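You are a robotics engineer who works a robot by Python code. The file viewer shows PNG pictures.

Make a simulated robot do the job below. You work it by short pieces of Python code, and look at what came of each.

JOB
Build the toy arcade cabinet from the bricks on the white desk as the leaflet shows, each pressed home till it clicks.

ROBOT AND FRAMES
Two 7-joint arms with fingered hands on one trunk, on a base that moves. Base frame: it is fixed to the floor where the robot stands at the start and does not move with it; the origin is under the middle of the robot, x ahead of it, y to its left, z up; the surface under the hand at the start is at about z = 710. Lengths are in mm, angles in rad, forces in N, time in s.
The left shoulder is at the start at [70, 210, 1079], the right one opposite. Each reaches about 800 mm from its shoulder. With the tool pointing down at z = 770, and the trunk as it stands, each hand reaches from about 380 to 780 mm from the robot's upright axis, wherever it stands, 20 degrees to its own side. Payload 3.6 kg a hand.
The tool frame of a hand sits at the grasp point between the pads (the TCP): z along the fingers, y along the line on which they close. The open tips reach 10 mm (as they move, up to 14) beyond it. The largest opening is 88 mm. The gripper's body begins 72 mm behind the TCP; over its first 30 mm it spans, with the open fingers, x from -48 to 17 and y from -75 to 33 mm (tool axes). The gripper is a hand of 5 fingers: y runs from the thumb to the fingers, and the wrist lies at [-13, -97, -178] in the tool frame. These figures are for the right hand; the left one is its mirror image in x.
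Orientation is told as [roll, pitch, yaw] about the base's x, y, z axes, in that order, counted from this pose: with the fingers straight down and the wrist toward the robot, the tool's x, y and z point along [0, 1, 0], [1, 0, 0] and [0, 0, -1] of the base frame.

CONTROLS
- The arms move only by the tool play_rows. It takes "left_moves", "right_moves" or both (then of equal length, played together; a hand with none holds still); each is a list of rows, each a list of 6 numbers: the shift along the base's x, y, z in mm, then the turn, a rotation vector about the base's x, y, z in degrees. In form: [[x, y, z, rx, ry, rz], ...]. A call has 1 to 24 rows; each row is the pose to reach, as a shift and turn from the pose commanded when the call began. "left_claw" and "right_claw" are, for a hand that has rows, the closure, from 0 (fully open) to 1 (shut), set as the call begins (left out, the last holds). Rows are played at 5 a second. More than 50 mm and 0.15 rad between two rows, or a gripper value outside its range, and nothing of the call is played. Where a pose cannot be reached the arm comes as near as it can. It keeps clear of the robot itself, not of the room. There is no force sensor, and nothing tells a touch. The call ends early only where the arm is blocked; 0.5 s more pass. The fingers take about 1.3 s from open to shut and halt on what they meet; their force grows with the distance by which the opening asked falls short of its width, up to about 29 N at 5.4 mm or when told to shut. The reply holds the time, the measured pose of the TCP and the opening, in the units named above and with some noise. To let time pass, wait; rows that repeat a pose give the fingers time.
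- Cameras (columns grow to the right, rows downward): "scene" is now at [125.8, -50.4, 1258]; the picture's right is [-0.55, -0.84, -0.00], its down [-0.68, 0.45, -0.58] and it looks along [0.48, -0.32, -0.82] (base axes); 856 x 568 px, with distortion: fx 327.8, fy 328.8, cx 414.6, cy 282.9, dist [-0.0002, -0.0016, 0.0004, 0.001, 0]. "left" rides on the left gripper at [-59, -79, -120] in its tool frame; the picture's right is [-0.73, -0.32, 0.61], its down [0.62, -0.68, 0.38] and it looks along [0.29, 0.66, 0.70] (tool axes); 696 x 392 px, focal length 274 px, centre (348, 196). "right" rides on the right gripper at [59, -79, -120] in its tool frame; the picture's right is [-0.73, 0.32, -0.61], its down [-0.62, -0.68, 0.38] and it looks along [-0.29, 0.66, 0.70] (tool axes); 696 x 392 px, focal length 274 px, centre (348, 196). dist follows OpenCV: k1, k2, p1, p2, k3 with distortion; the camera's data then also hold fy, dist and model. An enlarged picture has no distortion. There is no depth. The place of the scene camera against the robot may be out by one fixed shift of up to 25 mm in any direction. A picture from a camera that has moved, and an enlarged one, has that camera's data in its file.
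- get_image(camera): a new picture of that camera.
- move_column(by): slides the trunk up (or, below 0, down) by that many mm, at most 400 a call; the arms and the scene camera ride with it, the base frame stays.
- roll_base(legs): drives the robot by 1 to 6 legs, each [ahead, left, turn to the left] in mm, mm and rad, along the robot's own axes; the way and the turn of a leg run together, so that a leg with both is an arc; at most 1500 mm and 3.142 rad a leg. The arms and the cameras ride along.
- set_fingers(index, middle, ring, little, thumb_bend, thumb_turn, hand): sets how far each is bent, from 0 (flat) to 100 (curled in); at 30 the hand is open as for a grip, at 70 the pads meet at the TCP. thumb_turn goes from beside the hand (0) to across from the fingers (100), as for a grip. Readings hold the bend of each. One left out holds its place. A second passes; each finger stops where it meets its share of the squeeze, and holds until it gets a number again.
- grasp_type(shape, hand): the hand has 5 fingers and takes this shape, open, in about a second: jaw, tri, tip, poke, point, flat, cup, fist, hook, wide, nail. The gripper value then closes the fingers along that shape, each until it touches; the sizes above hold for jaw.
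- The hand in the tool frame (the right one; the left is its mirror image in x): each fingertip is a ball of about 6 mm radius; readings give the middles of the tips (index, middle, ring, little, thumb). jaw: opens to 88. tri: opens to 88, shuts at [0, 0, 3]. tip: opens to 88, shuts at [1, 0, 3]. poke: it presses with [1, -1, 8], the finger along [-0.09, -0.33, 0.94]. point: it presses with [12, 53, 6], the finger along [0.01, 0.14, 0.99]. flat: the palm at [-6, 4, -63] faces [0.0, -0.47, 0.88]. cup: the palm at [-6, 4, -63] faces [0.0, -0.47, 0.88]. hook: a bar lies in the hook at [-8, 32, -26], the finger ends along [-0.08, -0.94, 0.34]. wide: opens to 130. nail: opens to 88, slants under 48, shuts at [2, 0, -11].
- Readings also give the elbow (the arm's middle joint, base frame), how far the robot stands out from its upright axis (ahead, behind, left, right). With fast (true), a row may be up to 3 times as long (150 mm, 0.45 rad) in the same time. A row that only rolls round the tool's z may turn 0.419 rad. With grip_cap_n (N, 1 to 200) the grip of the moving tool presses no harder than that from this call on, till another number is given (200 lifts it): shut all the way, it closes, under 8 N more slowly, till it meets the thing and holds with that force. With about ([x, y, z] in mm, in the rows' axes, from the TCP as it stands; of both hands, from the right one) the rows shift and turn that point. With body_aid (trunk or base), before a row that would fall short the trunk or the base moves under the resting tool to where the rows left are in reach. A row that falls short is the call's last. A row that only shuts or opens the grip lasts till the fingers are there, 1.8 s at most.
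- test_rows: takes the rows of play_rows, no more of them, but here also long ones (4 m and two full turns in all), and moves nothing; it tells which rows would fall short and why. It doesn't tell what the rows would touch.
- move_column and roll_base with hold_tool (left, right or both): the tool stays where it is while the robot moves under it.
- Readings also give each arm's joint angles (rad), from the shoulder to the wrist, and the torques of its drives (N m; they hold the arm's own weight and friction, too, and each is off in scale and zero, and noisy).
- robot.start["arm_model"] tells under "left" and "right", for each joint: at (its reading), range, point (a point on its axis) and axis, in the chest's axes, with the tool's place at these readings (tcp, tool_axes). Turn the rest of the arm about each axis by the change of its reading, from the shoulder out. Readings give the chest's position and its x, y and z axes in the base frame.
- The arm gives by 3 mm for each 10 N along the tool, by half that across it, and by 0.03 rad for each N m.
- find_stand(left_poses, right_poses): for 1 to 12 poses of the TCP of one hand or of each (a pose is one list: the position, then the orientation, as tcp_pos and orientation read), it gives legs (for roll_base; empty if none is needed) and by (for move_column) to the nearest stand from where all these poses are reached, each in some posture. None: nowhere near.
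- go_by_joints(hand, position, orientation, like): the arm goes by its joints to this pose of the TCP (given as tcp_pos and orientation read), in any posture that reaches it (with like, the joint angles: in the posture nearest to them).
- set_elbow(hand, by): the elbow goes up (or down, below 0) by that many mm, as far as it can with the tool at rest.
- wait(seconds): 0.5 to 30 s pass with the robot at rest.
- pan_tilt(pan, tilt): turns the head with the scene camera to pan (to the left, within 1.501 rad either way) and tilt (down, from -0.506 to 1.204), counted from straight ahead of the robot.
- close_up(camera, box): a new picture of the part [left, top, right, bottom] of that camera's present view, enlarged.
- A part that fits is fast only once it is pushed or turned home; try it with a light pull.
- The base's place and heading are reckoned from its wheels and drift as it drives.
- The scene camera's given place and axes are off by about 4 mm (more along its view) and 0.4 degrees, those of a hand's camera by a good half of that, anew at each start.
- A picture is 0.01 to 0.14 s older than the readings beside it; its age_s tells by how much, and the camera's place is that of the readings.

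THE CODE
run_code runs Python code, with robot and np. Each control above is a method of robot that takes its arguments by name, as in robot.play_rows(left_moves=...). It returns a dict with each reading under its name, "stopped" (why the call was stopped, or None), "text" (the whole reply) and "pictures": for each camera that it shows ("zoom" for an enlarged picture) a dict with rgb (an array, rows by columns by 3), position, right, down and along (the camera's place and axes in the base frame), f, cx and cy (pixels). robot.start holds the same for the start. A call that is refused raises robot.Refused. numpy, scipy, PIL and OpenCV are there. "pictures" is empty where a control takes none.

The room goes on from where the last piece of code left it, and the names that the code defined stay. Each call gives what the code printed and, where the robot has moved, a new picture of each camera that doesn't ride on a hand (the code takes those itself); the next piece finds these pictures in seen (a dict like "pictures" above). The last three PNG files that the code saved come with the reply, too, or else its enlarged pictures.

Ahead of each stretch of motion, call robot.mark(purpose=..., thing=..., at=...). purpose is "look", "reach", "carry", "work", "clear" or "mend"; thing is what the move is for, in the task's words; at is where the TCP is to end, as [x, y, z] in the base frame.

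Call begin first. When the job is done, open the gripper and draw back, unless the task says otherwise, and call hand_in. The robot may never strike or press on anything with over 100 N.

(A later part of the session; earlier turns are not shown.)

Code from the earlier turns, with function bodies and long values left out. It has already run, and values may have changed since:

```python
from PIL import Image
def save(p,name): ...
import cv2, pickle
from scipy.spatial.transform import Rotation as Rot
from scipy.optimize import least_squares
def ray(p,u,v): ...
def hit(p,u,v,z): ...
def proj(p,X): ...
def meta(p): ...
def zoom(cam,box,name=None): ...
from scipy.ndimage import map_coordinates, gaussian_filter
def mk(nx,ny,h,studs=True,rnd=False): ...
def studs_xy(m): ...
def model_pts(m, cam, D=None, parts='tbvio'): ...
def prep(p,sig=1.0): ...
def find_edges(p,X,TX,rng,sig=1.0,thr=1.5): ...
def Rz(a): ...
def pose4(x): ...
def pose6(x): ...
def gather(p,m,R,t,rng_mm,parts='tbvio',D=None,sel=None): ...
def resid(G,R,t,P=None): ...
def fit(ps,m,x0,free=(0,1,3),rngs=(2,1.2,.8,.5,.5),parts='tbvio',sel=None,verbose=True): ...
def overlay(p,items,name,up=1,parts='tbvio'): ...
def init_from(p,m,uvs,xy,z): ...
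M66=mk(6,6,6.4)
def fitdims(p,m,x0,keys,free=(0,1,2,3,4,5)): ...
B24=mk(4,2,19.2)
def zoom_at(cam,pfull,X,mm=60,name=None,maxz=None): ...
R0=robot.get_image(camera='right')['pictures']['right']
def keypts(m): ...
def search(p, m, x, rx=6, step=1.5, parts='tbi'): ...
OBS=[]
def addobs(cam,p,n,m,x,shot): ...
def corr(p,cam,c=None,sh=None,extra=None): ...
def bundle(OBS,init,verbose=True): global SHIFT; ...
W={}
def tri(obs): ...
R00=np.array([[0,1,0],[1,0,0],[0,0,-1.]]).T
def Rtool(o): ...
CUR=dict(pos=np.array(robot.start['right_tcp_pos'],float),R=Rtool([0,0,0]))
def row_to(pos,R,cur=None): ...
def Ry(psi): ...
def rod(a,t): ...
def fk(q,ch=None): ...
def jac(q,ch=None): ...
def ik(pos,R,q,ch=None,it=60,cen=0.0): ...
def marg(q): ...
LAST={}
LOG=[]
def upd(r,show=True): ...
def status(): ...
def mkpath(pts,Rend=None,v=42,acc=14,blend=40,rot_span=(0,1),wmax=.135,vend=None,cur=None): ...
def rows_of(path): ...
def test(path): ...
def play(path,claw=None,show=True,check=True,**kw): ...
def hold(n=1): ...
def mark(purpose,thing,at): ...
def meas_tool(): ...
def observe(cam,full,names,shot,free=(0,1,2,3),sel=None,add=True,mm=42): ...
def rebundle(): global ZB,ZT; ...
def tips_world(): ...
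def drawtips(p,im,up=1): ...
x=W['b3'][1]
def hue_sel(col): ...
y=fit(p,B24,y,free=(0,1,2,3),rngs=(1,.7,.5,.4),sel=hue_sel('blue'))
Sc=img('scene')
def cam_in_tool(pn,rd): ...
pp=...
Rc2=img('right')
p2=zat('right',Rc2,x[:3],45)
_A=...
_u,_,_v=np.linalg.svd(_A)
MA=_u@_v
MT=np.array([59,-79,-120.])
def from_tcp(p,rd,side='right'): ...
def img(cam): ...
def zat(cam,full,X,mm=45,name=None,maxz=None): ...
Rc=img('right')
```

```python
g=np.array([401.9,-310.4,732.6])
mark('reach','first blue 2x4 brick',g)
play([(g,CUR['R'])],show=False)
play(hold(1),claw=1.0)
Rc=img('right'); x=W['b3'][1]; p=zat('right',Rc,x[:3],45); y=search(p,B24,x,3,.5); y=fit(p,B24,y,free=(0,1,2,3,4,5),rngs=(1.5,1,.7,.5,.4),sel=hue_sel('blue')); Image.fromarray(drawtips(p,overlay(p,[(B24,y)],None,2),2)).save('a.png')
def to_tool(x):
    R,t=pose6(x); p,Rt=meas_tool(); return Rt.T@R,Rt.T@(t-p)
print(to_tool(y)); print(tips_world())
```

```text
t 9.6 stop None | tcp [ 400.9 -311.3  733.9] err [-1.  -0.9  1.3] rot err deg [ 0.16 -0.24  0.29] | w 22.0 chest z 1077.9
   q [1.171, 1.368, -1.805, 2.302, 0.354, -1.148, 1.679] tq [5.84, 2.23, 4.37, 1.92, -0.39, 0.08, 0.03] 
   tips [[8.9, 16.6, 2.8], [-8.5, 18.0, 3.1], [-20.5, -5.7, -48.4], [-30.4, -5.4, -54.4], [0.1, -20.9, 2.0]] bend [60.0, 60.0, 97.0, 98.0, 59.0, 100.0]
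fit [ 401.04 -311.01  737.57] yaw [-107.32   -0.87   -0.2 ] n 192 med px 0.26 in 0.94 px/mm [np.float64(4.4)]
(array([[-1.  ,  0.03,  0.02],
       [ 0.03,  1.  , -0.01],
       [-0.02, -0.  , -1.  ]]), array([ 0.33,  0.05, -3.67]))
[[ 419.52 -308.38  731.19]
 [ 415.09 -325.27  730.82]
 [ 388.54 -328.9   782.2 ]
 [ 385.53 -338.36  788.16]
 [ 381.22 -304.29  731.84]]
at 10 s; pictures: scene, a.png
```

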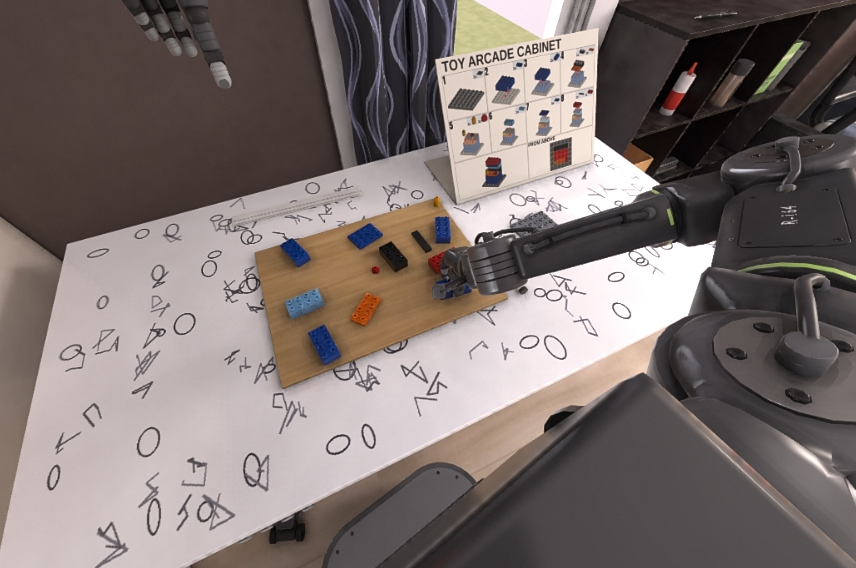

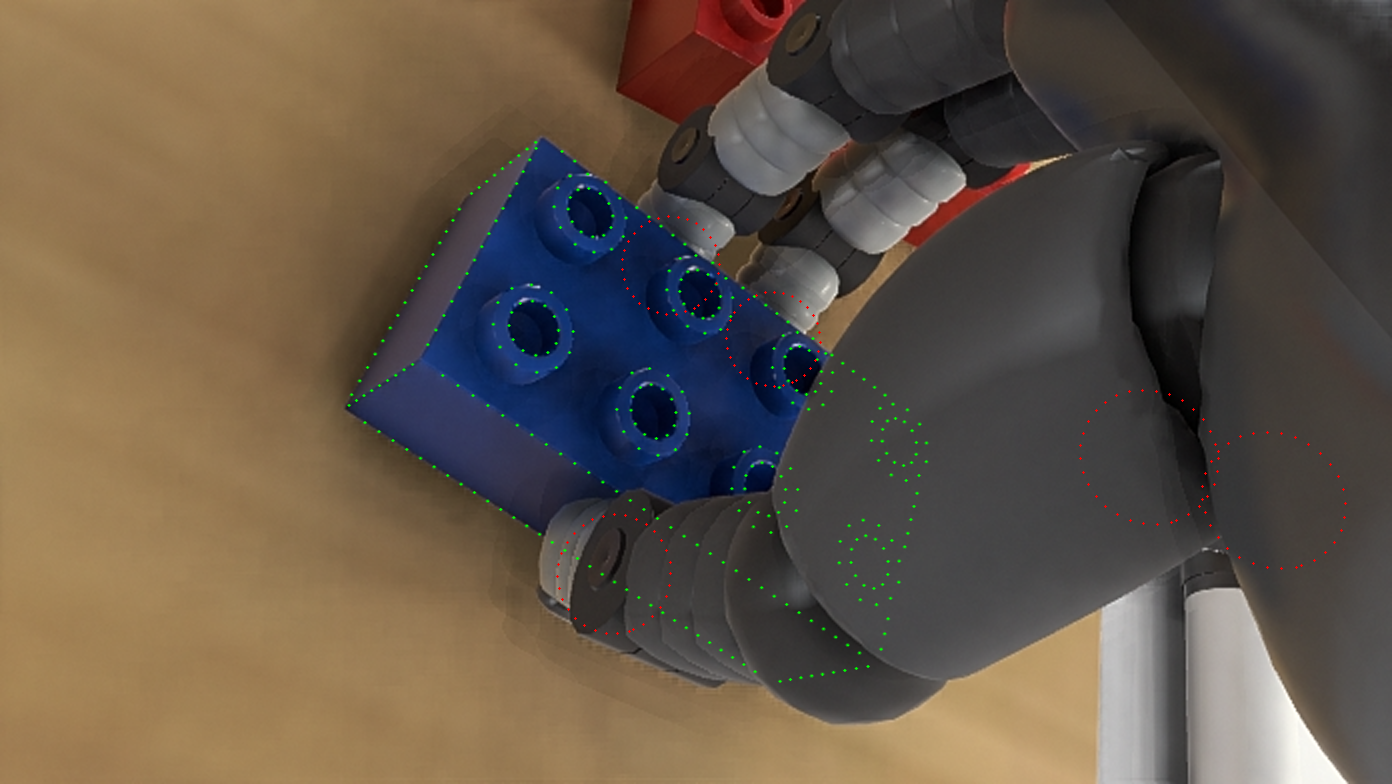

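```python
lib5=r'''
def full_of(p): 
    q=dict(p); q.update(f=274.3,cx=348.0,cy=196.0); q.pop('fy',None); return q
def hand_mask(p):
    q=full_of(p); m=np.zeros((784,1392),'uint8'); T=proj(q,tips_world())*2
    cv2.fillPoly(m,[np.array([(700,560),(708,480),(755,425),(815,390),(805,340),(815,285),(870,255),(1020,295),(1240,380),(1392,330),(1392,784),(1040,784),(915,650),(890,595),(790,645),(745,660)])],1)
    cv2.line(m,(745,585),tuple(int(v) for v in T[4]),1,105)
    for k,b in ((0,(830,320)),(1,(820,380))):
        if LAST['right_fingertips'][k][2]>-25:
            mid=(np.array(b)+T[k])/2+[-8,-14]
            cv2.polylines(m,[np.array([b,mid,T[k]]).astype(int)],False,2,62)
    return m
def occluded(X,cam,solids):
    occ=np.zeros(len(X),bool)
    for m,(R,t) in solids:
        A=(X-t)@R; c=R.T@(cam-t); d=c-A
        a=m['nx']*8+.3;b=m['ny']*8+.3
        boxes=[(np.array([-a,-b,-m['h']+.05]),np.array([a,b,.3]))]
        if m['studs']: boxes+=[(np.array([s[0]-4.9,s[1]-4.9,0]),np.array([s[0]+4.9,s[1]+4.9,4.7])) for s in studs_xy(m)]
        for lo,hi in boxes:
            with np.errstate(all='ignore'):
                t1=(lo-A)/d;t2=(hi-A)/d
            tn=np.minimum(t1,t2).max(1); tf=np.maximum(t1,t2).min(1)
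            occ|=(tf>np.maximum(tn,0.004))&(tn<1)
    return occ
def mksel(solids=(),cam='right',held=False,extra=None):
    cache={}
    def sel(P,K,X,p):
        ok=~occluded(X,np.asarray(p['position']),solids) if len(solids) else np.ones(len(X),bool)
        if cam=='right':
            if 'm' not in cache: cache['m']=hand_mask(p)
            uv=np.round(proj(full_of(p),X)*2).astype(int); uv[:,0]=np.clip(uv[:,0],0,1391); uv[:,1]=np.clip(uv[:,1],0,783)
            v=cache['m'][uv[:,1],uv[:,0]]; ok&=(v!=1) if held else (v==0)
        if extra is not None: ok&=extra(P,K,X,p)
        return ok
    return sel
def x6(R,t):
    z=R[:,2]; ax=np.cross([0,0,1.],z); s=np.linalg.norm(ax); rv=ax/s*np.arcsin(s) if s>1e-9 else np.zeros(3)
    Y=Rot.from_rotvec(rv).as_matrix().T@R
    return np.array([*t,np.arctan2(Y[1,0],Y[0,0]),rv[0],rv[1]])
def to_tool(x):
    R,t=pose6(x); p,Rt=meas_tool(); return Rt.T@R,Rt.T@(t-p)
def from_tool(H):
    p,Rt=meas_tool(); return x6(Rt@H[0],Rt@H[1]+p)
# slots: top-face centre in the plate frame (u back, v left, z over the plate's top), yaw of the long axis
SLOT=dict(b3=(-16,0,19.2,-90),b4=(16,0,19.2,-90),b1=(0,-16,38.4,0),b2=(0,16,38.4,0),orange=(-16,0,44.8,-90),black=(16,0,57.6,-90),yel=(-24,24,64.0,0),rr=(-24,-24,51.2,0),lb=(16,0,76.8,-90),bp=(8,0,83.2,-90),tile=(24,0,89.6,-90),red=(0,0,102.4,-90))
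BUILT=[]
def slot(n,xp,off=(0,0,0)):
    R,t=pose6(xp); s=SLOT[n]; return R@Rz(np.radians(s[3])),t+R@(np.array(s[:3])+off)
def tool_for(Rt,H): 
    R=Rt[0]@H[0].T; return Rt[1]-R@H[1],R
def asm_items(xp,names=None): return [('plate',M66,pose6(xp))]+[(n,W[n][0],slot(n,xp)) for n in (BUILT if names is None else names)]
def fit_asm(ps,xp,others=(),free=(0,1,2,3),rngs=(1.5,1,.7,.5,.4),cam='right',use=None,parts='tvio',verbose=True,extra=None):
    if isinstance(ps,dict): ps=[ps]
    x=np.array(xp,float); free=list(free)
    for rg in rngs:
        it=asm_items(x); Gs=[]
        for p in ps:
            for n,m,(R,t) in it:
                if use is not None and n not in use: continue
                sol=[(mm,Rt) for nn,mm,Rt in it if nn!=n]+list(others)
                Gs.append((n,gather(p,m,R,t,rg,parts,None,mksel(sol,cam,extra=extra))))
        def f(y):
            xx=x.copy(); xx[free]=y
            return np.concatenate([resid(G,*(pose6(xx) if n=='plate' else slot(n,xx))) for n,G in Gs])
        s=least_squares(f,x[free],loss='cauchy',f_scale=max(0.5,rg*Gs[0][1]['sc']*0.25),x_scale=np.array([1,1,1,.03,.03,.03])[free]); x[free]=s.x
    r=s.fun
    if verbose: print('asm',np.round(x[:3],2),'yaw',np.round(np.degrees(x[3:]),2),'n',len(r),'med',round(float(np.median(abs(r))),2),'in',round(float(np.mean(abs(r)<1)),2))
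    return x,Gs
def draw(p,Gs,name,up=2,extra=()):
    im=cv2.resize(np.asarray(p['rgb']).astype('uint8'),None,fx=up,fy=up,interpolation=cv2.INTER_CUBIC)
    for col,X in list(Gs)+list(extra):
        for u,v in proj(p,X):
            if abs(u)<3000 and abs(v)<3000: cv2.circle(im,(int(round(((u+.5)*up-.5)*16)),int(round(((v+.5)*up-.5)*16))),14,col,-1,cv2.LINE_AA,4)
    if name: Image.fromarray(im).save(name)
    return im
def vis_pts(p,m,Rt,solids,cam,held=False,parts='tbvio'):
    R,t=Rt; P,T,K,ok=model_pts(m,R.T@(p['position']-t),None,parts); X=P@R.T+t; ok&=mksel(solids,cam,held)(P,K,X,p); return X[ok]
def show_all(p,xp,n=None,y=None,name='a.png',cam='right',up=2):
    it=asm_items(xp); L=[]; hs=[(W[n][0],pose6(y))] if n else []
    for nn,m,Rt in it: L.append(((0,255,0),vis_pts(p,m,Rt,[(a,b) for k,a,b in it if k!=nn]+hs,cam,parts='tvio')))
    if n: L.append(((255,255,0),vis_pts(p,W[n][0],pose6(y),[(a,b) for k,a,b in it],cam,True)))
    return draw(p,L,name,up)
def rel(n,y,xp,say=True):
    Rs,ts=slot(n,xp); Rp=pose6(xp)[0]; R,t=pose6(y); m=W[n][0]
    d=Rp.T@(t-ts); db=Rp.T@(t-R[:,2]*m['h']-ts+Rs[:,2]*m['h']); rv=np.degrees(Rp.T@Rot.from_matrix(R@Rs.T).as_rotvec())
    if say: print('REL',n,'top',d,'bottom',db,'rot',rv)
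    return d,db,rv
'''
open('lib5.py','w').write(lib5); exec(lib5)
H=to_tool(y); XP=W['plate'][1].copy()
pos,R=tool_for(slot('b3',XP,(0,0,10)),H); print(pos,np.degrees(Rot.from_matrix(R@R00.T).as_euler('xyz')))
path=mkpath([CUR['pos']+[0,0,45],[pos[0],pos[1],778],pos],R,rot_span=(.1,.85),vend=7); print(len(path),test(path))
mark('carry','first blue 2x4 brick',tool_for(slot('b3',XP),H)[0])
play(path)
Rc=img('right'); y=from_tool(H); p=zat('right',Rc,y[:3]+[0,10,-20],62); show_all(p,XP,'b3',y,'a.png')
Sc=img('scene'); ps=zat('scene',Sc,XP[:3]+[0,0,10],55); show_all(ps,XP,'b3',y,'b.png','scene',1);
```

```text
[ 406.98 -574.35  740.3 ] [ 0.98  0.3  -5.75]
12 every row is in reach
t 12.5 stop None | tcp [ 406.  -576.2  740.1] err [-0.98 -1.85 -0.2 ] rot err deg [ 0.01  0.15 -0.1 ] | w 20.0 chest z 1077.3
   q [1.08, 1.672, -1.655, 1.562, 1.714, -0.361, -0.089] tq [3.82, 4.46, 5.21, 0.01, -0.08, 0.64, 0.08] 
   tips [[4.2, 17.6, 3.0], [-9.7, 16.9, 2.5], [-21.1, -4.1, -54.9], [-31.0, -4.7, -60.0], [-3.7, -20.5, 3.1]] bend [60.0, 60.0, 100.0, 100.0, 60.0, 100.0]
at 13 s; pictures: scene, a.png, b.png
```

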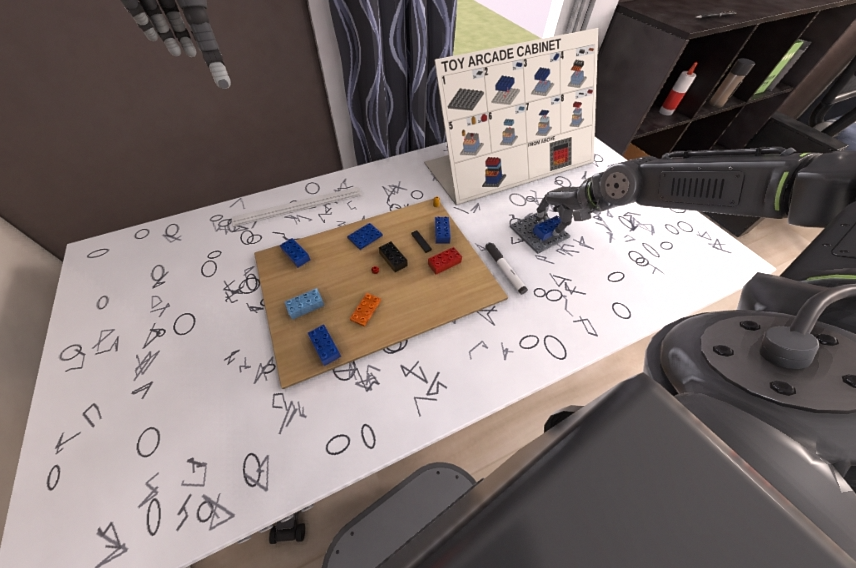

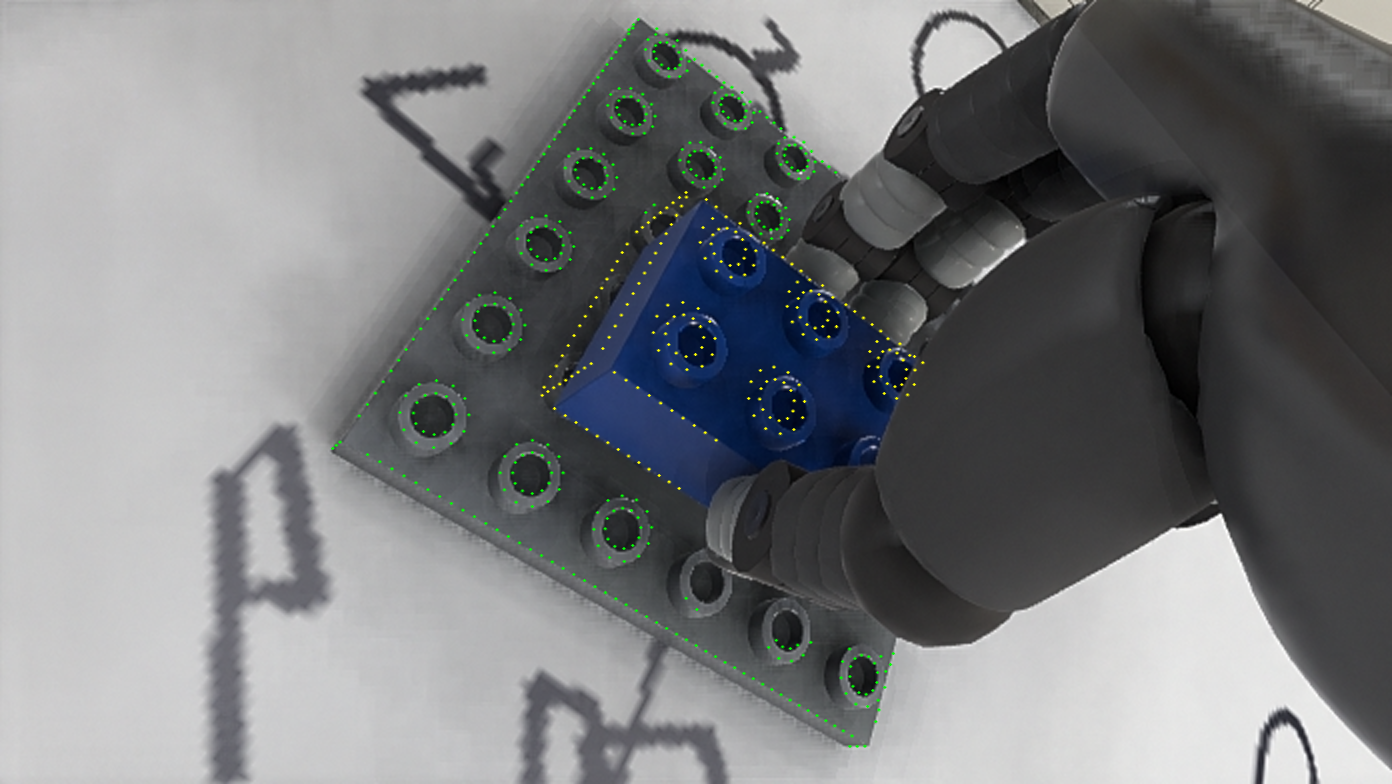

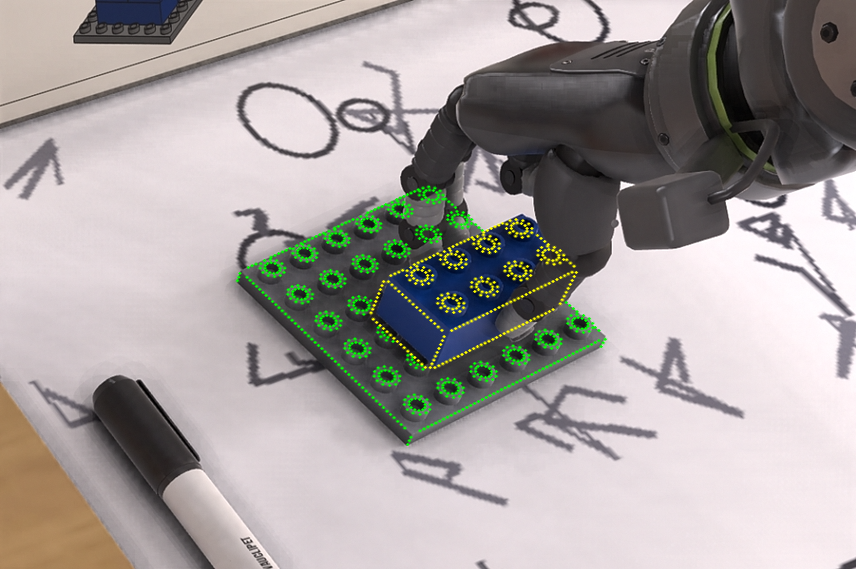

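```python
lib6=r'''
def rebase(p,xfrom,xto):
    R1,t1=pose6(xfrom);R2,t2=pose6(xto); Q=R2@R1.T; q=dict(p)
    q['position']=Q@(p['position']-t1)+t2
    for k in('right','down','along'): q[k]=Q@p[k]
    return q
def fit_held(views,m,y,free=(0,1,2,3,4,5),rngs=(1.5,1,.7,.5,.4),parts='tbvio',verbose=True):
    # views: list of (picture used for geometry, selector)
    x=np.array(y,float); free=list(free)
    for rg in rngs:
        R,t=pose6(x); Gs=[gather(p,m,R,t,rg,parts,None,sel) for p,sel in views]
        def f(v):
            xx=x.copy(); xx[free]=v; R,t=pose6(xx); return np.concatenate([resid(G,R,t) for G in Gs]+[(xx[4:]-np.array(y)[4:])/.05])
        s=least_squares(f,x[free],loss='cauchy',f_scale=max(0.5,rg*Gs[0]['sc']*0.25),x_scale=np.array([1,1,1,.03,.03,.03])[free]); x[free]=s.x
    if verbose:
        R,t=pose6(x); print('held',np.round(x[:3],2),np.round(np.degrees(x[3:]),2),[(int(G['ok'].sum()),round(float(np.median(abs(resid(G,R,t)))),2),round(float(np.mean(abs(resid(G,R,t))<1)),2)) for G in Gs if G['ok'].sum()])
    return x
def search3(p,m,x,sel,rx=3,step=.6,dzs=(0,),dyaw=(0,)):
    g=prep(p,1.3); best=None
    for da in dyaw:
        xx=np.array(x,float); xx[3]+=np.radians(da)
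        R,t=pose6(xx); P,T,K,ok=model_pts(m,R.T@(p['position']-t),None,'tbvio'); X=P@R.T+t; ok&=sel(P,K,X,p); X=X[ok];T=T[ok]
        uv=proj(p,X); tt=proj(p,X+.05*T@R.T)-uv; tt/=np.linalg.norm(tt,axis=1)[:,None]; n=np.stack([-tt[:,1],tt[:,0]],1)
        for dz in dzs:
          for dx in np.arange(-rx,rx+.01,step):
            for dy in np.arange(-rx,rx+.01,step):
                q=proj(p,X+[dx,dy,dz]); a=q+n;b=q-n
                d=np.stack([map_coordinates(g[...,c],[a[:,1],a[:,0]],order=1,mode='nearest')-map_coordinates(g[...,c],[b[:,1],b[:,0]],order=1,mode='nearest') for c in range(3)],1)
                s=np.sqrt(np.linalg.norm(d,axis=1)).mean()
                if best is None or s>best[0]: best=(s,xx+[dx,dy,dz,0,0,0])
    return best[1]
HUE=dict(b1='blue',b2='blue',b3='blue',b4='blue',bp='blue',red='red',rr='red',orange='orange',lb='lb',yel='yel')
def measure(n,scene=True,y0=None,afree=(0,1,2,3,4,5),hfree=(0,1,2,3,4,5),rx=3,pics=True,use=None,arng=(1.5,1,.7,.5,.4),mmh=40):
    global XP,H,XH,Y
    m=W[n][0]; Rc=img('right'); y=from_tool(H) if y0 is None else y0
    top=max([0]+[SLOT[k][2] for k in BUILT])
    pa=zat('right',Rc,XP[:3]+[0,0,top*.6],66); ph=zat('right',Rc,y[:3]-[0,0,m['h']*.4],mmh)
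    it=asm_items(XP); sol=[(a,b) for k,a,b in it]
    y=search3(ph,m,y,mksel(sol,'right',True),rx,dyaw=(-2,0,2) if not m['rnd'] else (0,))
    y=fit_held([(ph,mksel(sol,'right',True))],m,y,hfree)
    xh,_=fit_asm(pa,XP,[(m,pose6(y))],free=(0,1,2,3),use=use,rngs=arng,verbose=False)
    xh,_=fit_asm(pa,xh,[(m,pose6(y))],free=afree,rngs=(.7,.5,.4),use=use)
    sol=[(a,b) for k,a,b in asm_items(xh)]
    print('hand only: ',end=''); rel(n,y,xh)
    if scene:
        Sc=img('scene'); ps=zat('scene',Sc,XP[:3]+[0,0,top*.6],45+top*.3)
        xs,_=fit_asm(ps,XP,[(m,pose6(y))],free=(0,1,2,3),cam='scene',use=use,rngs=arng)
        ps2=rebase(ps,xs,xh)
        y=fit_held([(ph,mksel(sol,'right',True)),(ps2,mksel(sol,'scene',True,hue_sel(HUE[n]) if n in HUE else None))],m,y,hfree,rngs=(1,.7,.5,.4))
        print('both:      ',end=''); rel(n,y,xh)
        if pics: show_all(ps2,xh,n,y,'b.png','scene',1)
    if pics: show_all(pa,xh,n,y,'a.png')
    XH=xh; Y=y; H=to_tool(y)
    print('in hand',H[1],'asm moved',xh[:3]-XP[:3],np.degrees(xh[3]-XP[3]).round(2))
    return y,xh
'''
open('lib6.py','w').write(lib6); exec(lib6)
y,xh=measure('b3')
```

```text
held [ 405.86 -578.49  743.6 ] [-94.53  -0.86   0.95] [(190, 0.31, 0.95)]
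asm [ 423.07 -575.2   714.27] yaw [-3.68 -0.43 -0.19] n 449 med 0.2 in 0.94
hand only: REL b3 top [-0.86 -4.59 10.16] bottom [-1.23 -4.76 10.17] rot [-0.52  1.11 -0.84]
asm [ 423.   -574.59  715.23] yaw [-3.75  0.    0.  ] n 657 med 0.24 in 0.91
held [ 405.86 -578.49  743.59] [-94.46  -0.88   0.92] [(190, 0.29, 0.91), (271, 0.33, 0.95)]
both:      REL b3 top [-0.86 -4.6  10.15] bottom [-1.22 -4.77 10.15] rot [-0.53  1.08 -0.78]
in hand [-2.24  0.06 -3.52] asm moved [ 0.03 -0.07 -0.5 ] 0.08
at 13 s; pictures: b.png, a.png
```

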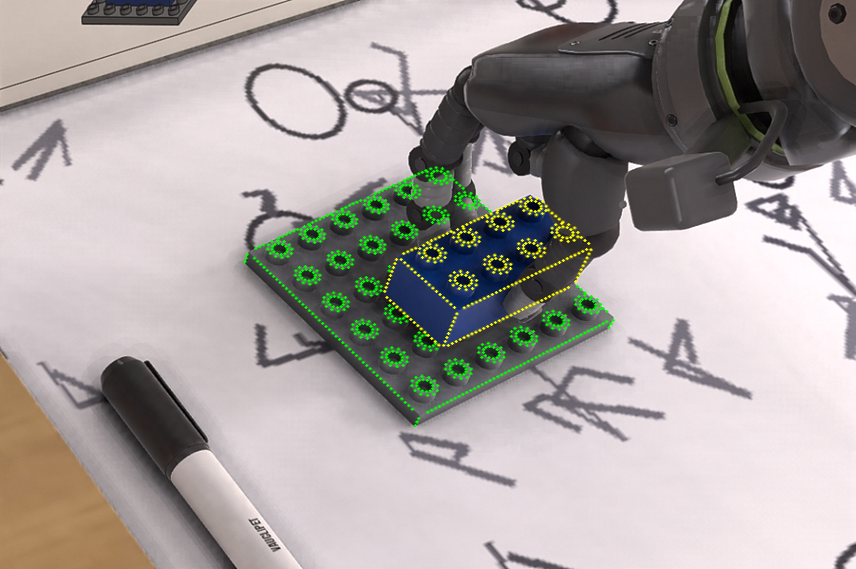

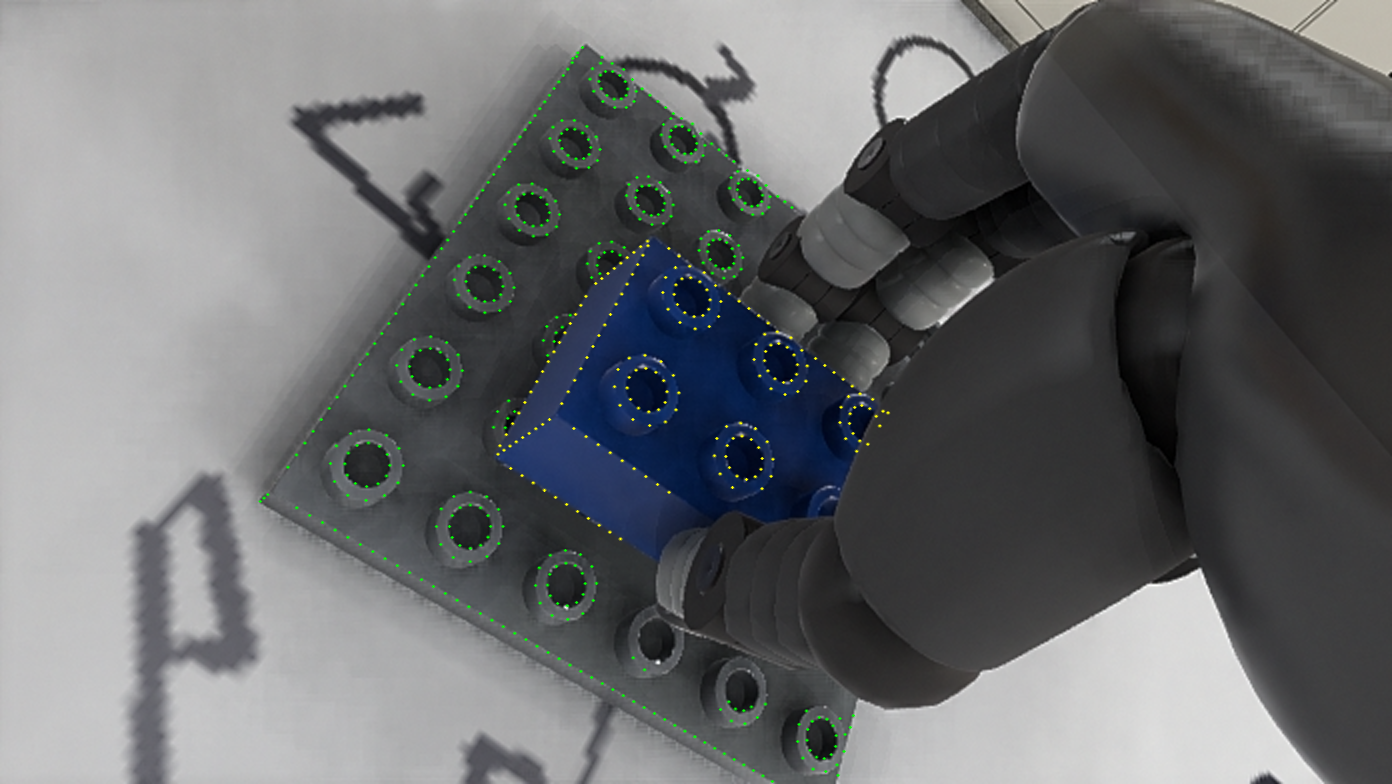

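```python
def goal(n,dz,off=(0,0),rot=1.0,gain=1.0):
    Rs,ts=slot(n,XH,(off[0],off[1],dz)); R,t=pose6(Y); m=W[n][0]
    rv=Rot.from_matrix(Rs@R.T).as_rotvec()
    if m['rnd']: rv[2]=0
    Q=Rot.from_rotvec(rv*rot).as_matrix(); pm=meas_tool()[0]
    b=t-R[:,2]*m['h']; bs=ts-Rs[:,2]*m['h']
    d=(bs+Q@(pm-b))-pm; d[:2]*=gain
    return CUR['pos']+d,Q@CUR['R']
pos,R=goal('b3',5.6); print(pos-CUR['pos'])
play([(CUR['pos']+(pos-CUR['pos'])*[.8,.8,.5],R),(pos,R)])
y,xh=measure('b3',pics=False)
```

```text
[ 1.2   4.53 -4.56]
t 13.5 stop None | tcp [ 407.9 -570.7  736.2] err [-0.28 -0.88  0.46] rot err deg [-0.06 -0.1   0.04] | w 20.0 chest z 1077.3
   q [1.077, 1.667, -1.672, 1.56, 1.775, -0.319, -0.154] tq [4.18, 4.67, 5.15, -0.22, -0.09, 0.64, 0.09] 
   tips [[4.2, 17.6, 3.0], [-9.7, 16.9, 2.5], [-21.1, -4.1, -54.9], [-31.0, -4.7, -60.0], [-3.7, -20.5, 3.1]] bend [60.0, 60.0, 100.0, 100.0, 60.0, 100.0]
held [ 407.78 -573.13  739.56] [-93.36  -0.48  -0.42] [(190, 0.28, 0.91)]
asm [ 423.78 -575.88  712.4 ] yaw [-3.73  0.5  -0.1 ] n 301 med 0.49 in 0.76
hand only: REL b3 top [-0.12  1.95  7.97] bottom [0.01 1.62 7.97] rot [-0.96 -0.38  0.38]
asm [ 422.96 -574.53  715.3 ] yaw [-3.76  0.    0.  ] n 601 med 0.25 in 0.91
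held [ 407.36 -572.94  739.97] [-93.36  -0.2   -0.25] [(190, 0.4, 0.84), (271, 0.72, 0.74)]
both:      REL b3 top [-0.54  2.11  8.37] bottom [-0.48  1.88  8.38] rot [-0.68 -0.2   0.38]
in hand [-2.18 -0.29 -3.83] asm moved [ 0.74 -0.75 -2.37] 0.02
at 14 s; pictures: scene, 129_zoom.png, 130_zoom.png, 132_zoom.png
```

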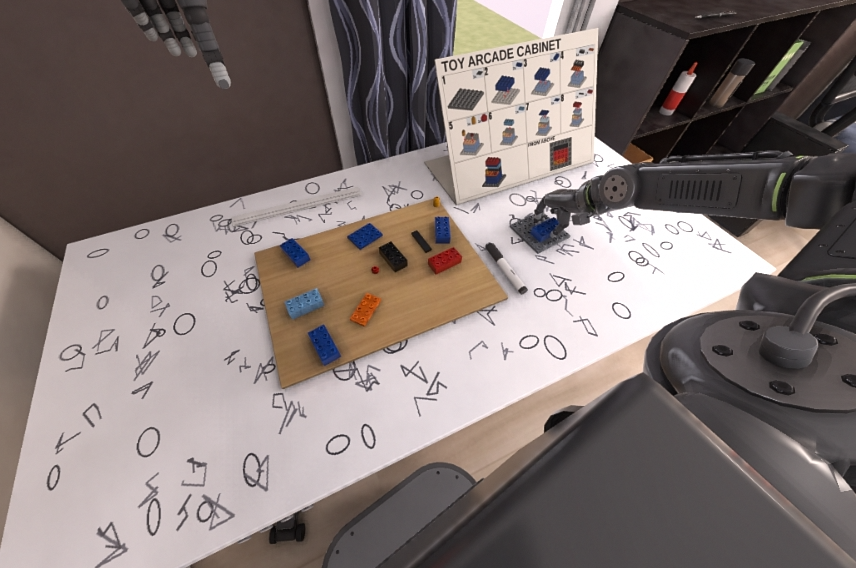

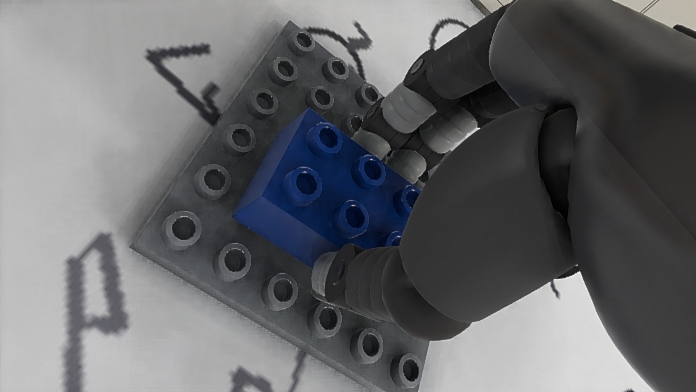

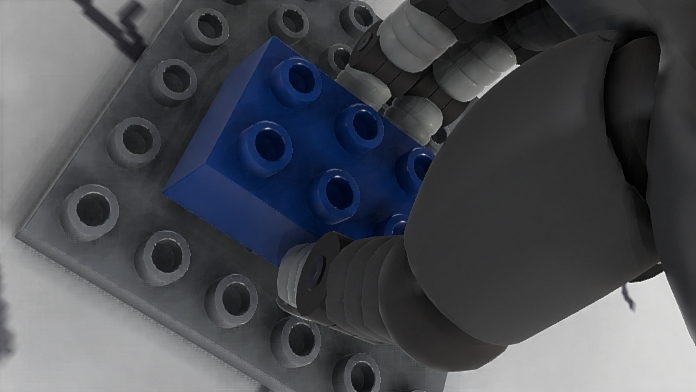

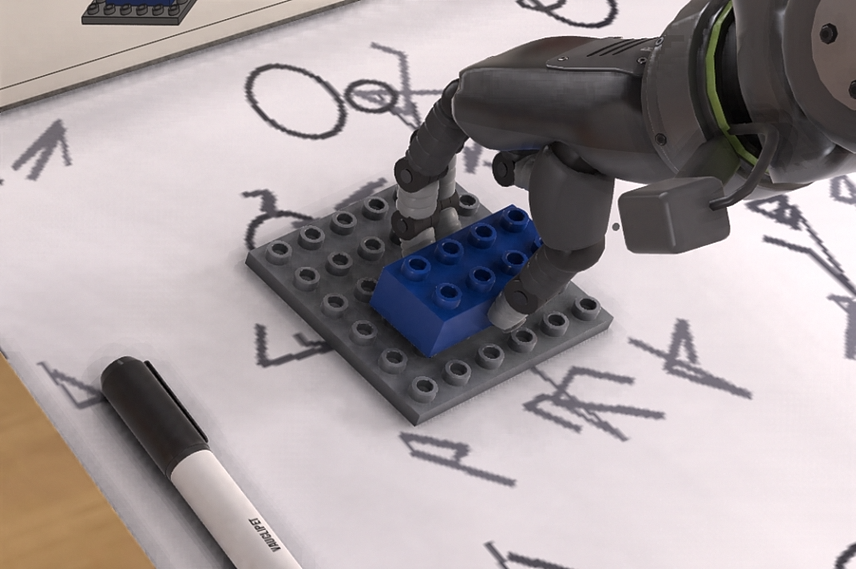

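```python
lib7=r'''
def search_asm(p,xp,others,cam,rx=3,step=.6,use=None,dyaw=(0,),dzs=(0,)):
    g=prep(p,1.2); best=None
    for da in dyaw:
        x=np.array(xp,float); x[3]+=np.radians(da); it=asm_items(x); XX=[];TT=[]
        for n,m,(R,t) in it:
            if use is not None and n not in use: continue
            P,T,K,ok=model_pts(m,R.T@(p['position']-t),None,'tvio'); X=P@R.T+t
            ok&=mksel([(mm,Rt) for nn,mm,Rt in it if nn!=n]+list(others),cam)(P,K,X,p); XX.append(X[ok]);TT.append(T[ok]@R.T)
        X=np.vstack(XX);T=np.vstack(TT); uv=proj(p,X); hh,ww=g.shape[:2]; k=(uv[:,0]>10)&(uv[:,0]<ww-10)&(uv[:,1]>10)&(uv[:,1]<hh-10); X=X[k];T=T[k];uv=uv[k]
        tt=proj(p,X+.05*T)-uv; tt/=np.linalg.norm(tt,axis=1)[:,None]; n=np.stack([-tt[:,1],tt[:,0]],1)
        for dz in dzs:
          for dx in np.arange(-rx,rx+.01,step):
            for dy in np.arange(-rx,rx+.01,step):
                q=proj(p,X+[dx,dy,dz]); a=q+n;b=q-n
                d=np.stack([map_coordinates(g[...,c],[a[:,1],a[:,0]],order=1,mode='nearest')-map_coordinates(g[...,c],[b[:,1],b[:,0]],order=1,mode='nearest') for c in range(3)],1)
                s=np.sqrt(np.linalg.norm(d,axis=1)).mean()
                if best is None or s>best[0]: best=(s,x+[dx,dy,dz,0,0,0])
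    return best[1]
def measure(n,scene=True,y0=None,afree=(0,1,2,3,4,5),hfree=(0,1,2,3,4,5),rx=3,pics=True,use=None,mmh=36,adz=(0,),ady=(0,),arx=3,hdz=(0,)):
    global XP,H,XH,Y,XS,PS,PA,PH
    m=W[n][0]; Rc=img('right'); y=from_tool(H) if y0 is None else y0
    top=max([0]+[SLOT[k][2] for k in BUILT])
    pa=zat('right',Rc,XP[:3]+[0,0,top*.6],62); ph=zat('right',Rc,y[:3]-[0,0,m['h']*.4],mmh)
    it=asm_items(XP); sol=[(a,b) for k,a,b in it]
    y=search3(ph,m,y,mksel(sol,'right',True),rx,dzs=hdz,dyaw=(-2,0,2) if not m['rnd'] else (0,))
    y=fit_held([(ph,mksel(sol,'right',True))],m,y,hfree,rngs=(1,.7,.5,.4))
    xh=search_asm(pa,XP,[(m,pose6(y))],'right',arx,use=use,dzs=adz,dyaw=ady)
    xh,_=fit_asm([pa,ph],xh,[(m,pose6(y))],free=(0,1,2,3),use=use,rngs=(.8,.6),verbose=False)
    xh,_=fit_asm([pa,ph],xh,[(m,pose6(y))],free=afree,rngs=(.6,.5,.4),use=use)
    sol=[(a,b) for k,a,b in asm_items(xh)]
    print('hand only: ',end=''); rel(n,y,xh)
    if scene:
        Sc=img('scene'); ps=zat('scene',Sc,XP[:3]+[0,0,top*.6],45+top*.3)
        xs=search_asm(ps,xh,[(m,pose6(y))],'scene',3,use=use)
        xs,_=fit_asm(ps,xs,[(m,pose6(y))],free=(0,1,2,3),cam='scene',use=use,rngs=(.8,.6,.5,.4))
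        ps2=rebase(ps,xs,xh); XS=xs; PS=ps2
        y=fit_held([(ph,mksel(sol,'right',True)),(ps2,mksel(sol,'scene',True,hue_sel(HUE[n]) if n in HUE else None))],m,y,hfree,rngs=(.8,.6,.5,.4))
        print('both:      ',end=''); rel(n,y,xh)
        if pics: show_all(ps2,xh,n,y,'b.png','scene',1)
    show_all(pa,xh,n,y,'a.png',up=2 if pics else 1)
    XH=xh; Y=y; H=to_tool(y); PA=pa; PH=ph
    print('in hand',H[1],'asm moved',xh[:3]-XP[:3],np.degrees(xh[3]-XP[3]).round(2))
    return y,xh
find_edges.__defaults__=(1.0,1.0)
'''
open('lib7.py','w').write(lib7); exec(lib7)
y,xh=measure('b3')
```

```text
held [ 407.76 -573.12  739.58] [-93.37  -0.49  -0.45] [(191, 0.24, 0.9)]
asm [ 422.98 -573.77  714.98] yaw [-3.76 -0.37 -0.21] n 599 med 0.27 in 0.92
hand only: REL b3 top [ 0.87 -0.5   5.46] bottom [ 0.95 -0.54  5.46] rot [-0.1  -0.25  0.38]
asm [ 423.97 -576.25  713.6 ] yaw [-3.67 -0.37 -0.21] n 613 med 0.28 in 0.9
held [ 407.56 -573.02  739.91] [-93.36  -0.46  -0.32] [(191, 0.32, 0.91), (277, 0.29, 0.95)]
both:      REL b3 top [ 0.66 -0.42  5.79] bottom [ 0.7  -0.44  5.79] rot [-0.09 -0.12  0.39]
in hand [-2.24 -0.09 -3.77] asm moved [-0.06  1.37  0.21] 0.0
at 14 s; pictures: b.png, a.png
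```

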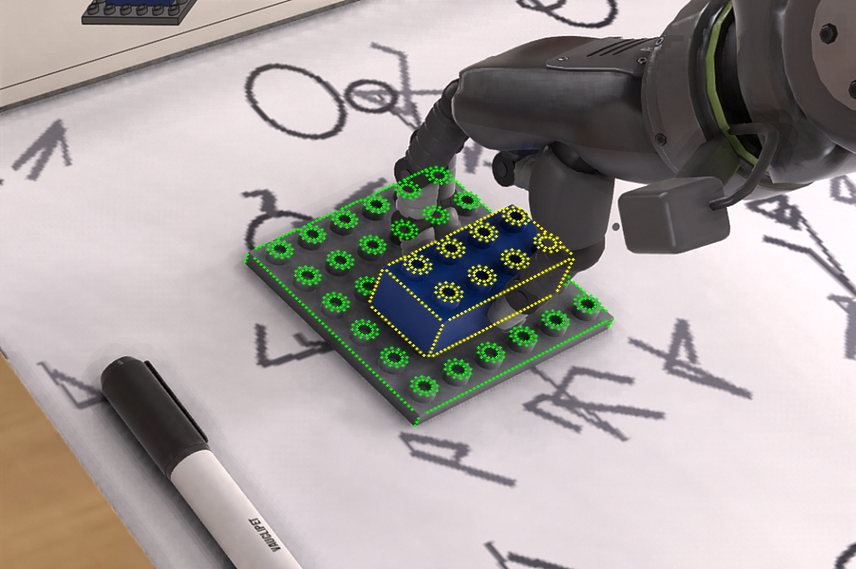

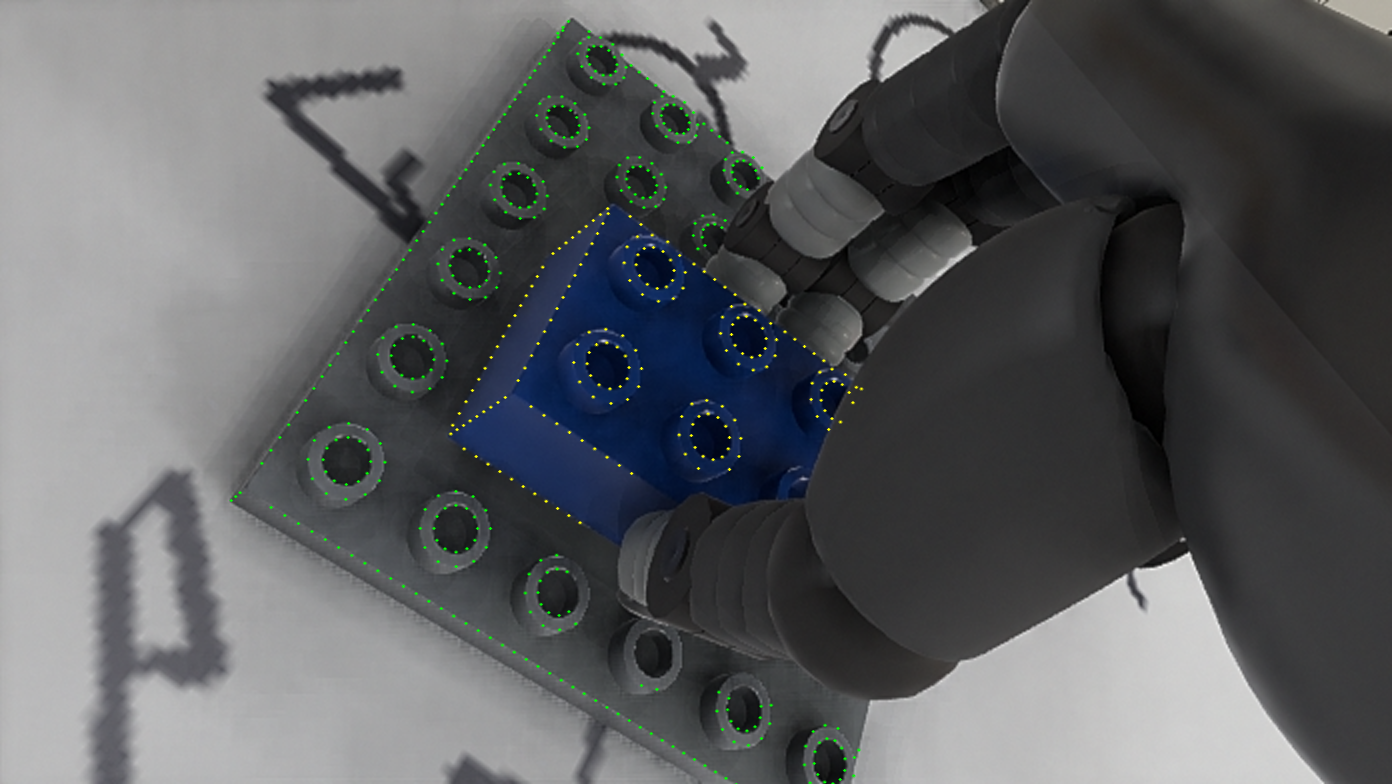

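```python
pos,R=goal('b3',-3.0); print(pos-CUR['pos'])
mark('work','press first blue brick onto the grey plate',pos)
d=pos-CUR['pos']; p0=CUR['pos'].copy()
play([(p0+d*[1,1,s],R) for s in (.15,.45,.75,1)])
y,xh=measure('b3',hdz=(0,-1.5,1.5))
```

```text
[-0.59  0.4  -8.79]
t 14.8 stop None | tcp [ 408.2 -570.1  733.1] err [ 0.61 -0.69  6.15] rot err deg [-0.09 -0.1  -0.2 ] | w 20.1 chest z 1078.6
   q [1.068, 1.653, -1.676, 1.546, 1.773, -0.311, -0.141] tq [0.09, 1.92, 0.79, 0.64, -0.1, -0.9, 0.06] 
   tips [[4.2, 17.6, 3.0], [-9.7, 16.9, 2.5], [-21.1, -4.1, -54.9], [-31.0, -4.7, -60.0], [-3.7, -19.3, 1.5]] bend [60.0, 60.0, 100.0, 100.0, 60.0, 100.0]
held [ 408.   -572.69  737.41] [-93.71  -0.53  -0.24] [(188, 0.33, 0.89)]
asm [ 423.92 -573.67  715.44] yaw [-3.49 -0.5  -0.32] n 570 med 0.27 in 0.91
hand only: REL b3 top [ 0.19 -0.18  2.87] bottom [ 0.16 -0.19  2.87] rot [-0.03  0.08 -0.22]
asm [ 424.71 -576.63  713.34] yaw [-3.32 -0.5  -0.32] n 612 med 0.3 in 0.91
held [ 407.8  -572.58  737.74] [-93.72  -0.44  -0.17] [(188, 0.4, 0.9), (271, 0.34, 0.96)]
both:      REL b3 top [-0.02 -0.09  3.2 ] bottom [-0.07 -0.07  3.2 ] rot [ 0.05  0.15 -0.23]
in hand [-2.38 -0.09 -4.71] asm moved [0.88 1.47 0.67] 0.27
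at 15 s; pictures: scene, b.png, a.png
```

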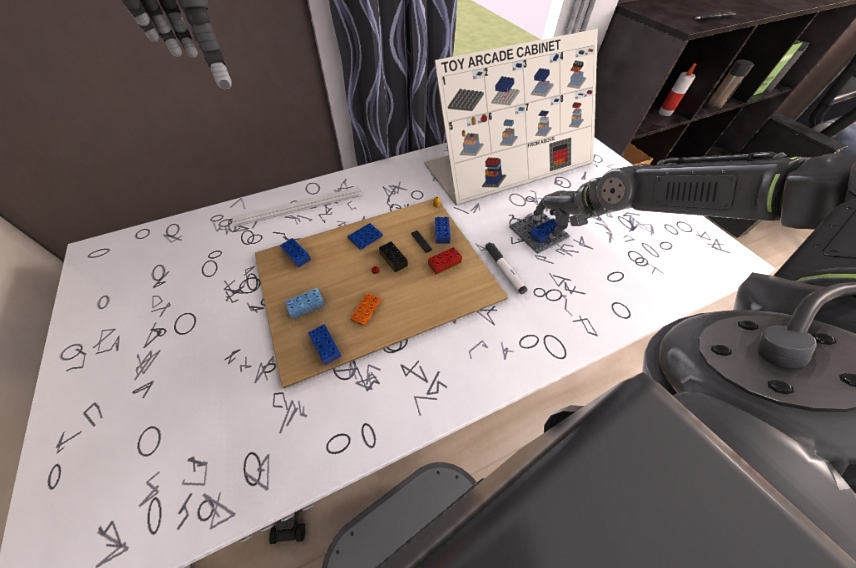

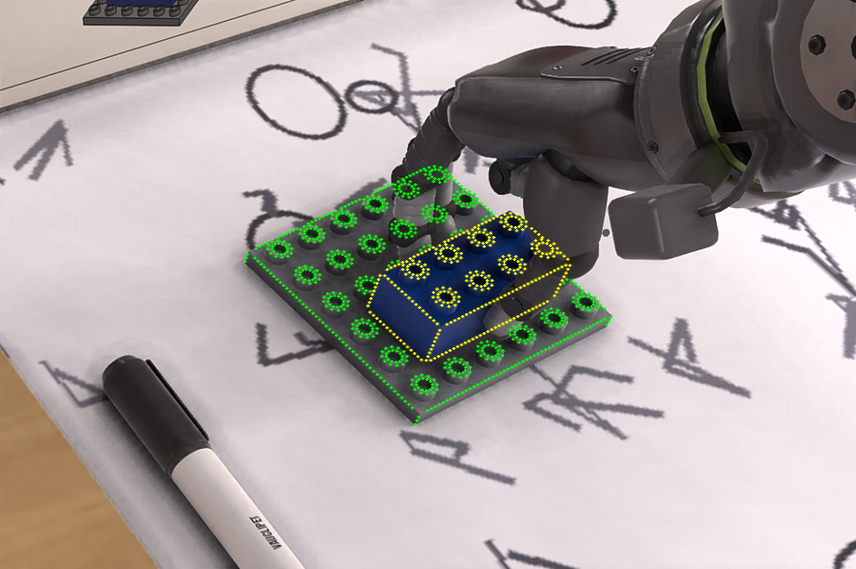

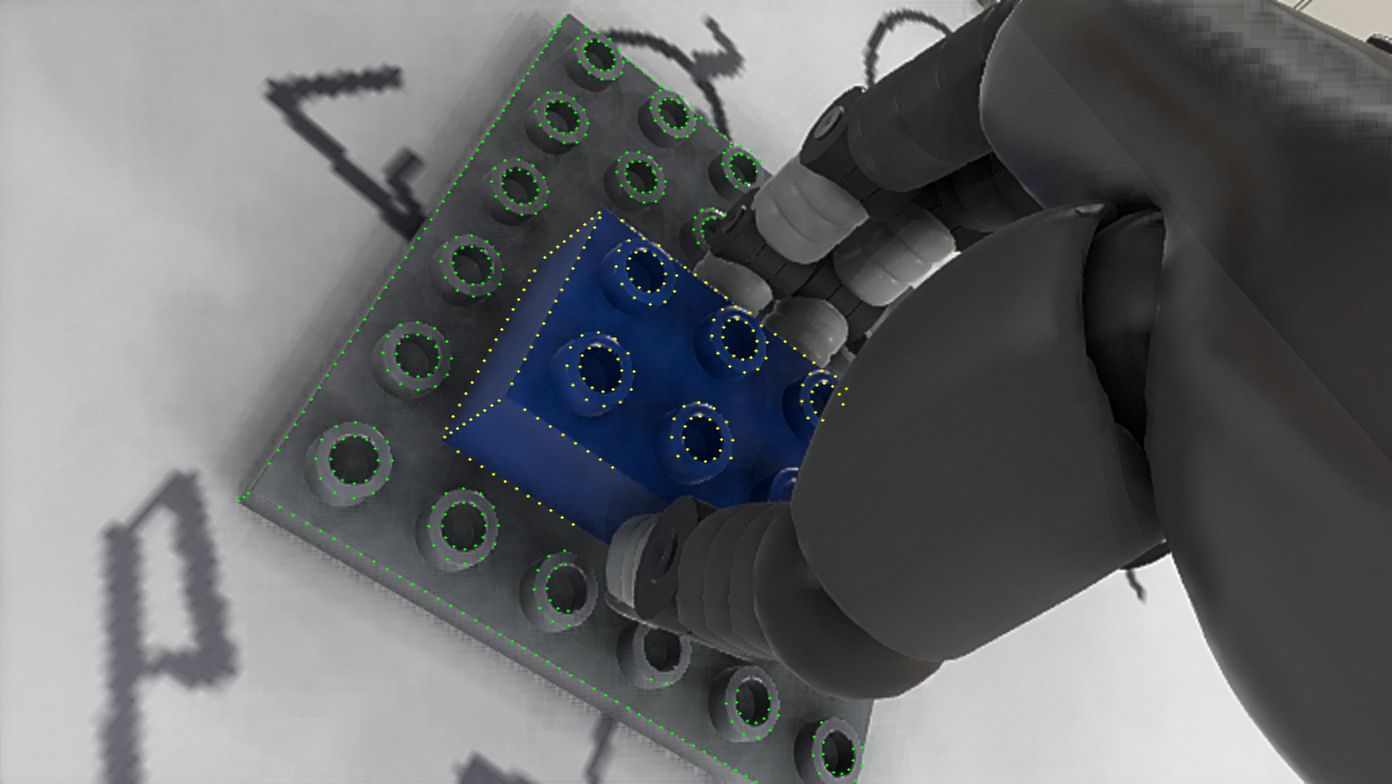

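```python
def force(ref):
    J=jac(LAST['right_joint angles'])[0]; dt=np.array(LAST['right_joint torques'])-np.array(ref)
    F=np.linalg.lstsq(J[:3].T/1000,dt,rcond=None)[0]; return F
TQ0=LOG[-2][0]['right_joint torques']; print('F',force(TQ0))
p0=CUR['pos'].copy(); R=CUR['R']
play([(p0+[0,0,-s],R) for s in (2,4,5)]); print('F',force(TQ0))
y,xh=measure('b3',hdz=(0,-1.5,1.5))
```

```text
F [ -0.12   1.36 -12.08]
t 15.7 stop None | tcp [ 406.9 -571.4  730.9] err [-0.69 -1.99  8.95] rot err deg [-0.15 -0.15 -0.14] | w 20.7 chest z 1078.6
   q [1.065, 1.646, -1.679, 1.538, 1.78, -0.305, -0.147] tq [-0.99, 1.31, -1.21, 0.66, -0.08, -1.5, -0.06] 
   tips [[4.2, 15.1, 3.0], [-9.7, 16.9, 2.5], [-21.1, -4.1, -54.9], [-31.0, -4.7, -60.0], [-2.9, -21.0, 2.4]] bend [61.0, 61.0, 100.0, 100.0, 60.0, 100.0]
F [ -0.48   1.28 -16.21]
held [ 406.27 -573.42  735.8 ] [-93.61  -3.14  -0.28] [(190, 0.28, 0.91)]
asm [ 422.26 -575.22  715.26] yaw [-3.44 -0.47 -0.37] n 536 med 0.23 in 0.93
hand only: REL b3 top [0.07 0.68 1.46] bottom [ 0.09 -0.21  1.48] rot [-2.68 -0.08 -0.16]
asm [ 424.65 -576.6   713.29] yaw [-3.31 -0.47 -0.37] n 637 med 0.32 in 0.89
held [ 406.16 -573.36  735.98] [-93.63  -3.14  -0.16] [(190, 0.31, 0.91), (261, 0.3, 0.95)]
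both:      REL b3 top [-0.04  0.73  1.64] bottom [-0.06 -0.17  1.67] rot [-2.68  0.05 -0.18]
in hand [-1.89 -0.48 -5.14] asm moved [-0.78 -0.09  0.49] 0.32
at 16 s; pictures: scene, b.png, a.png
```

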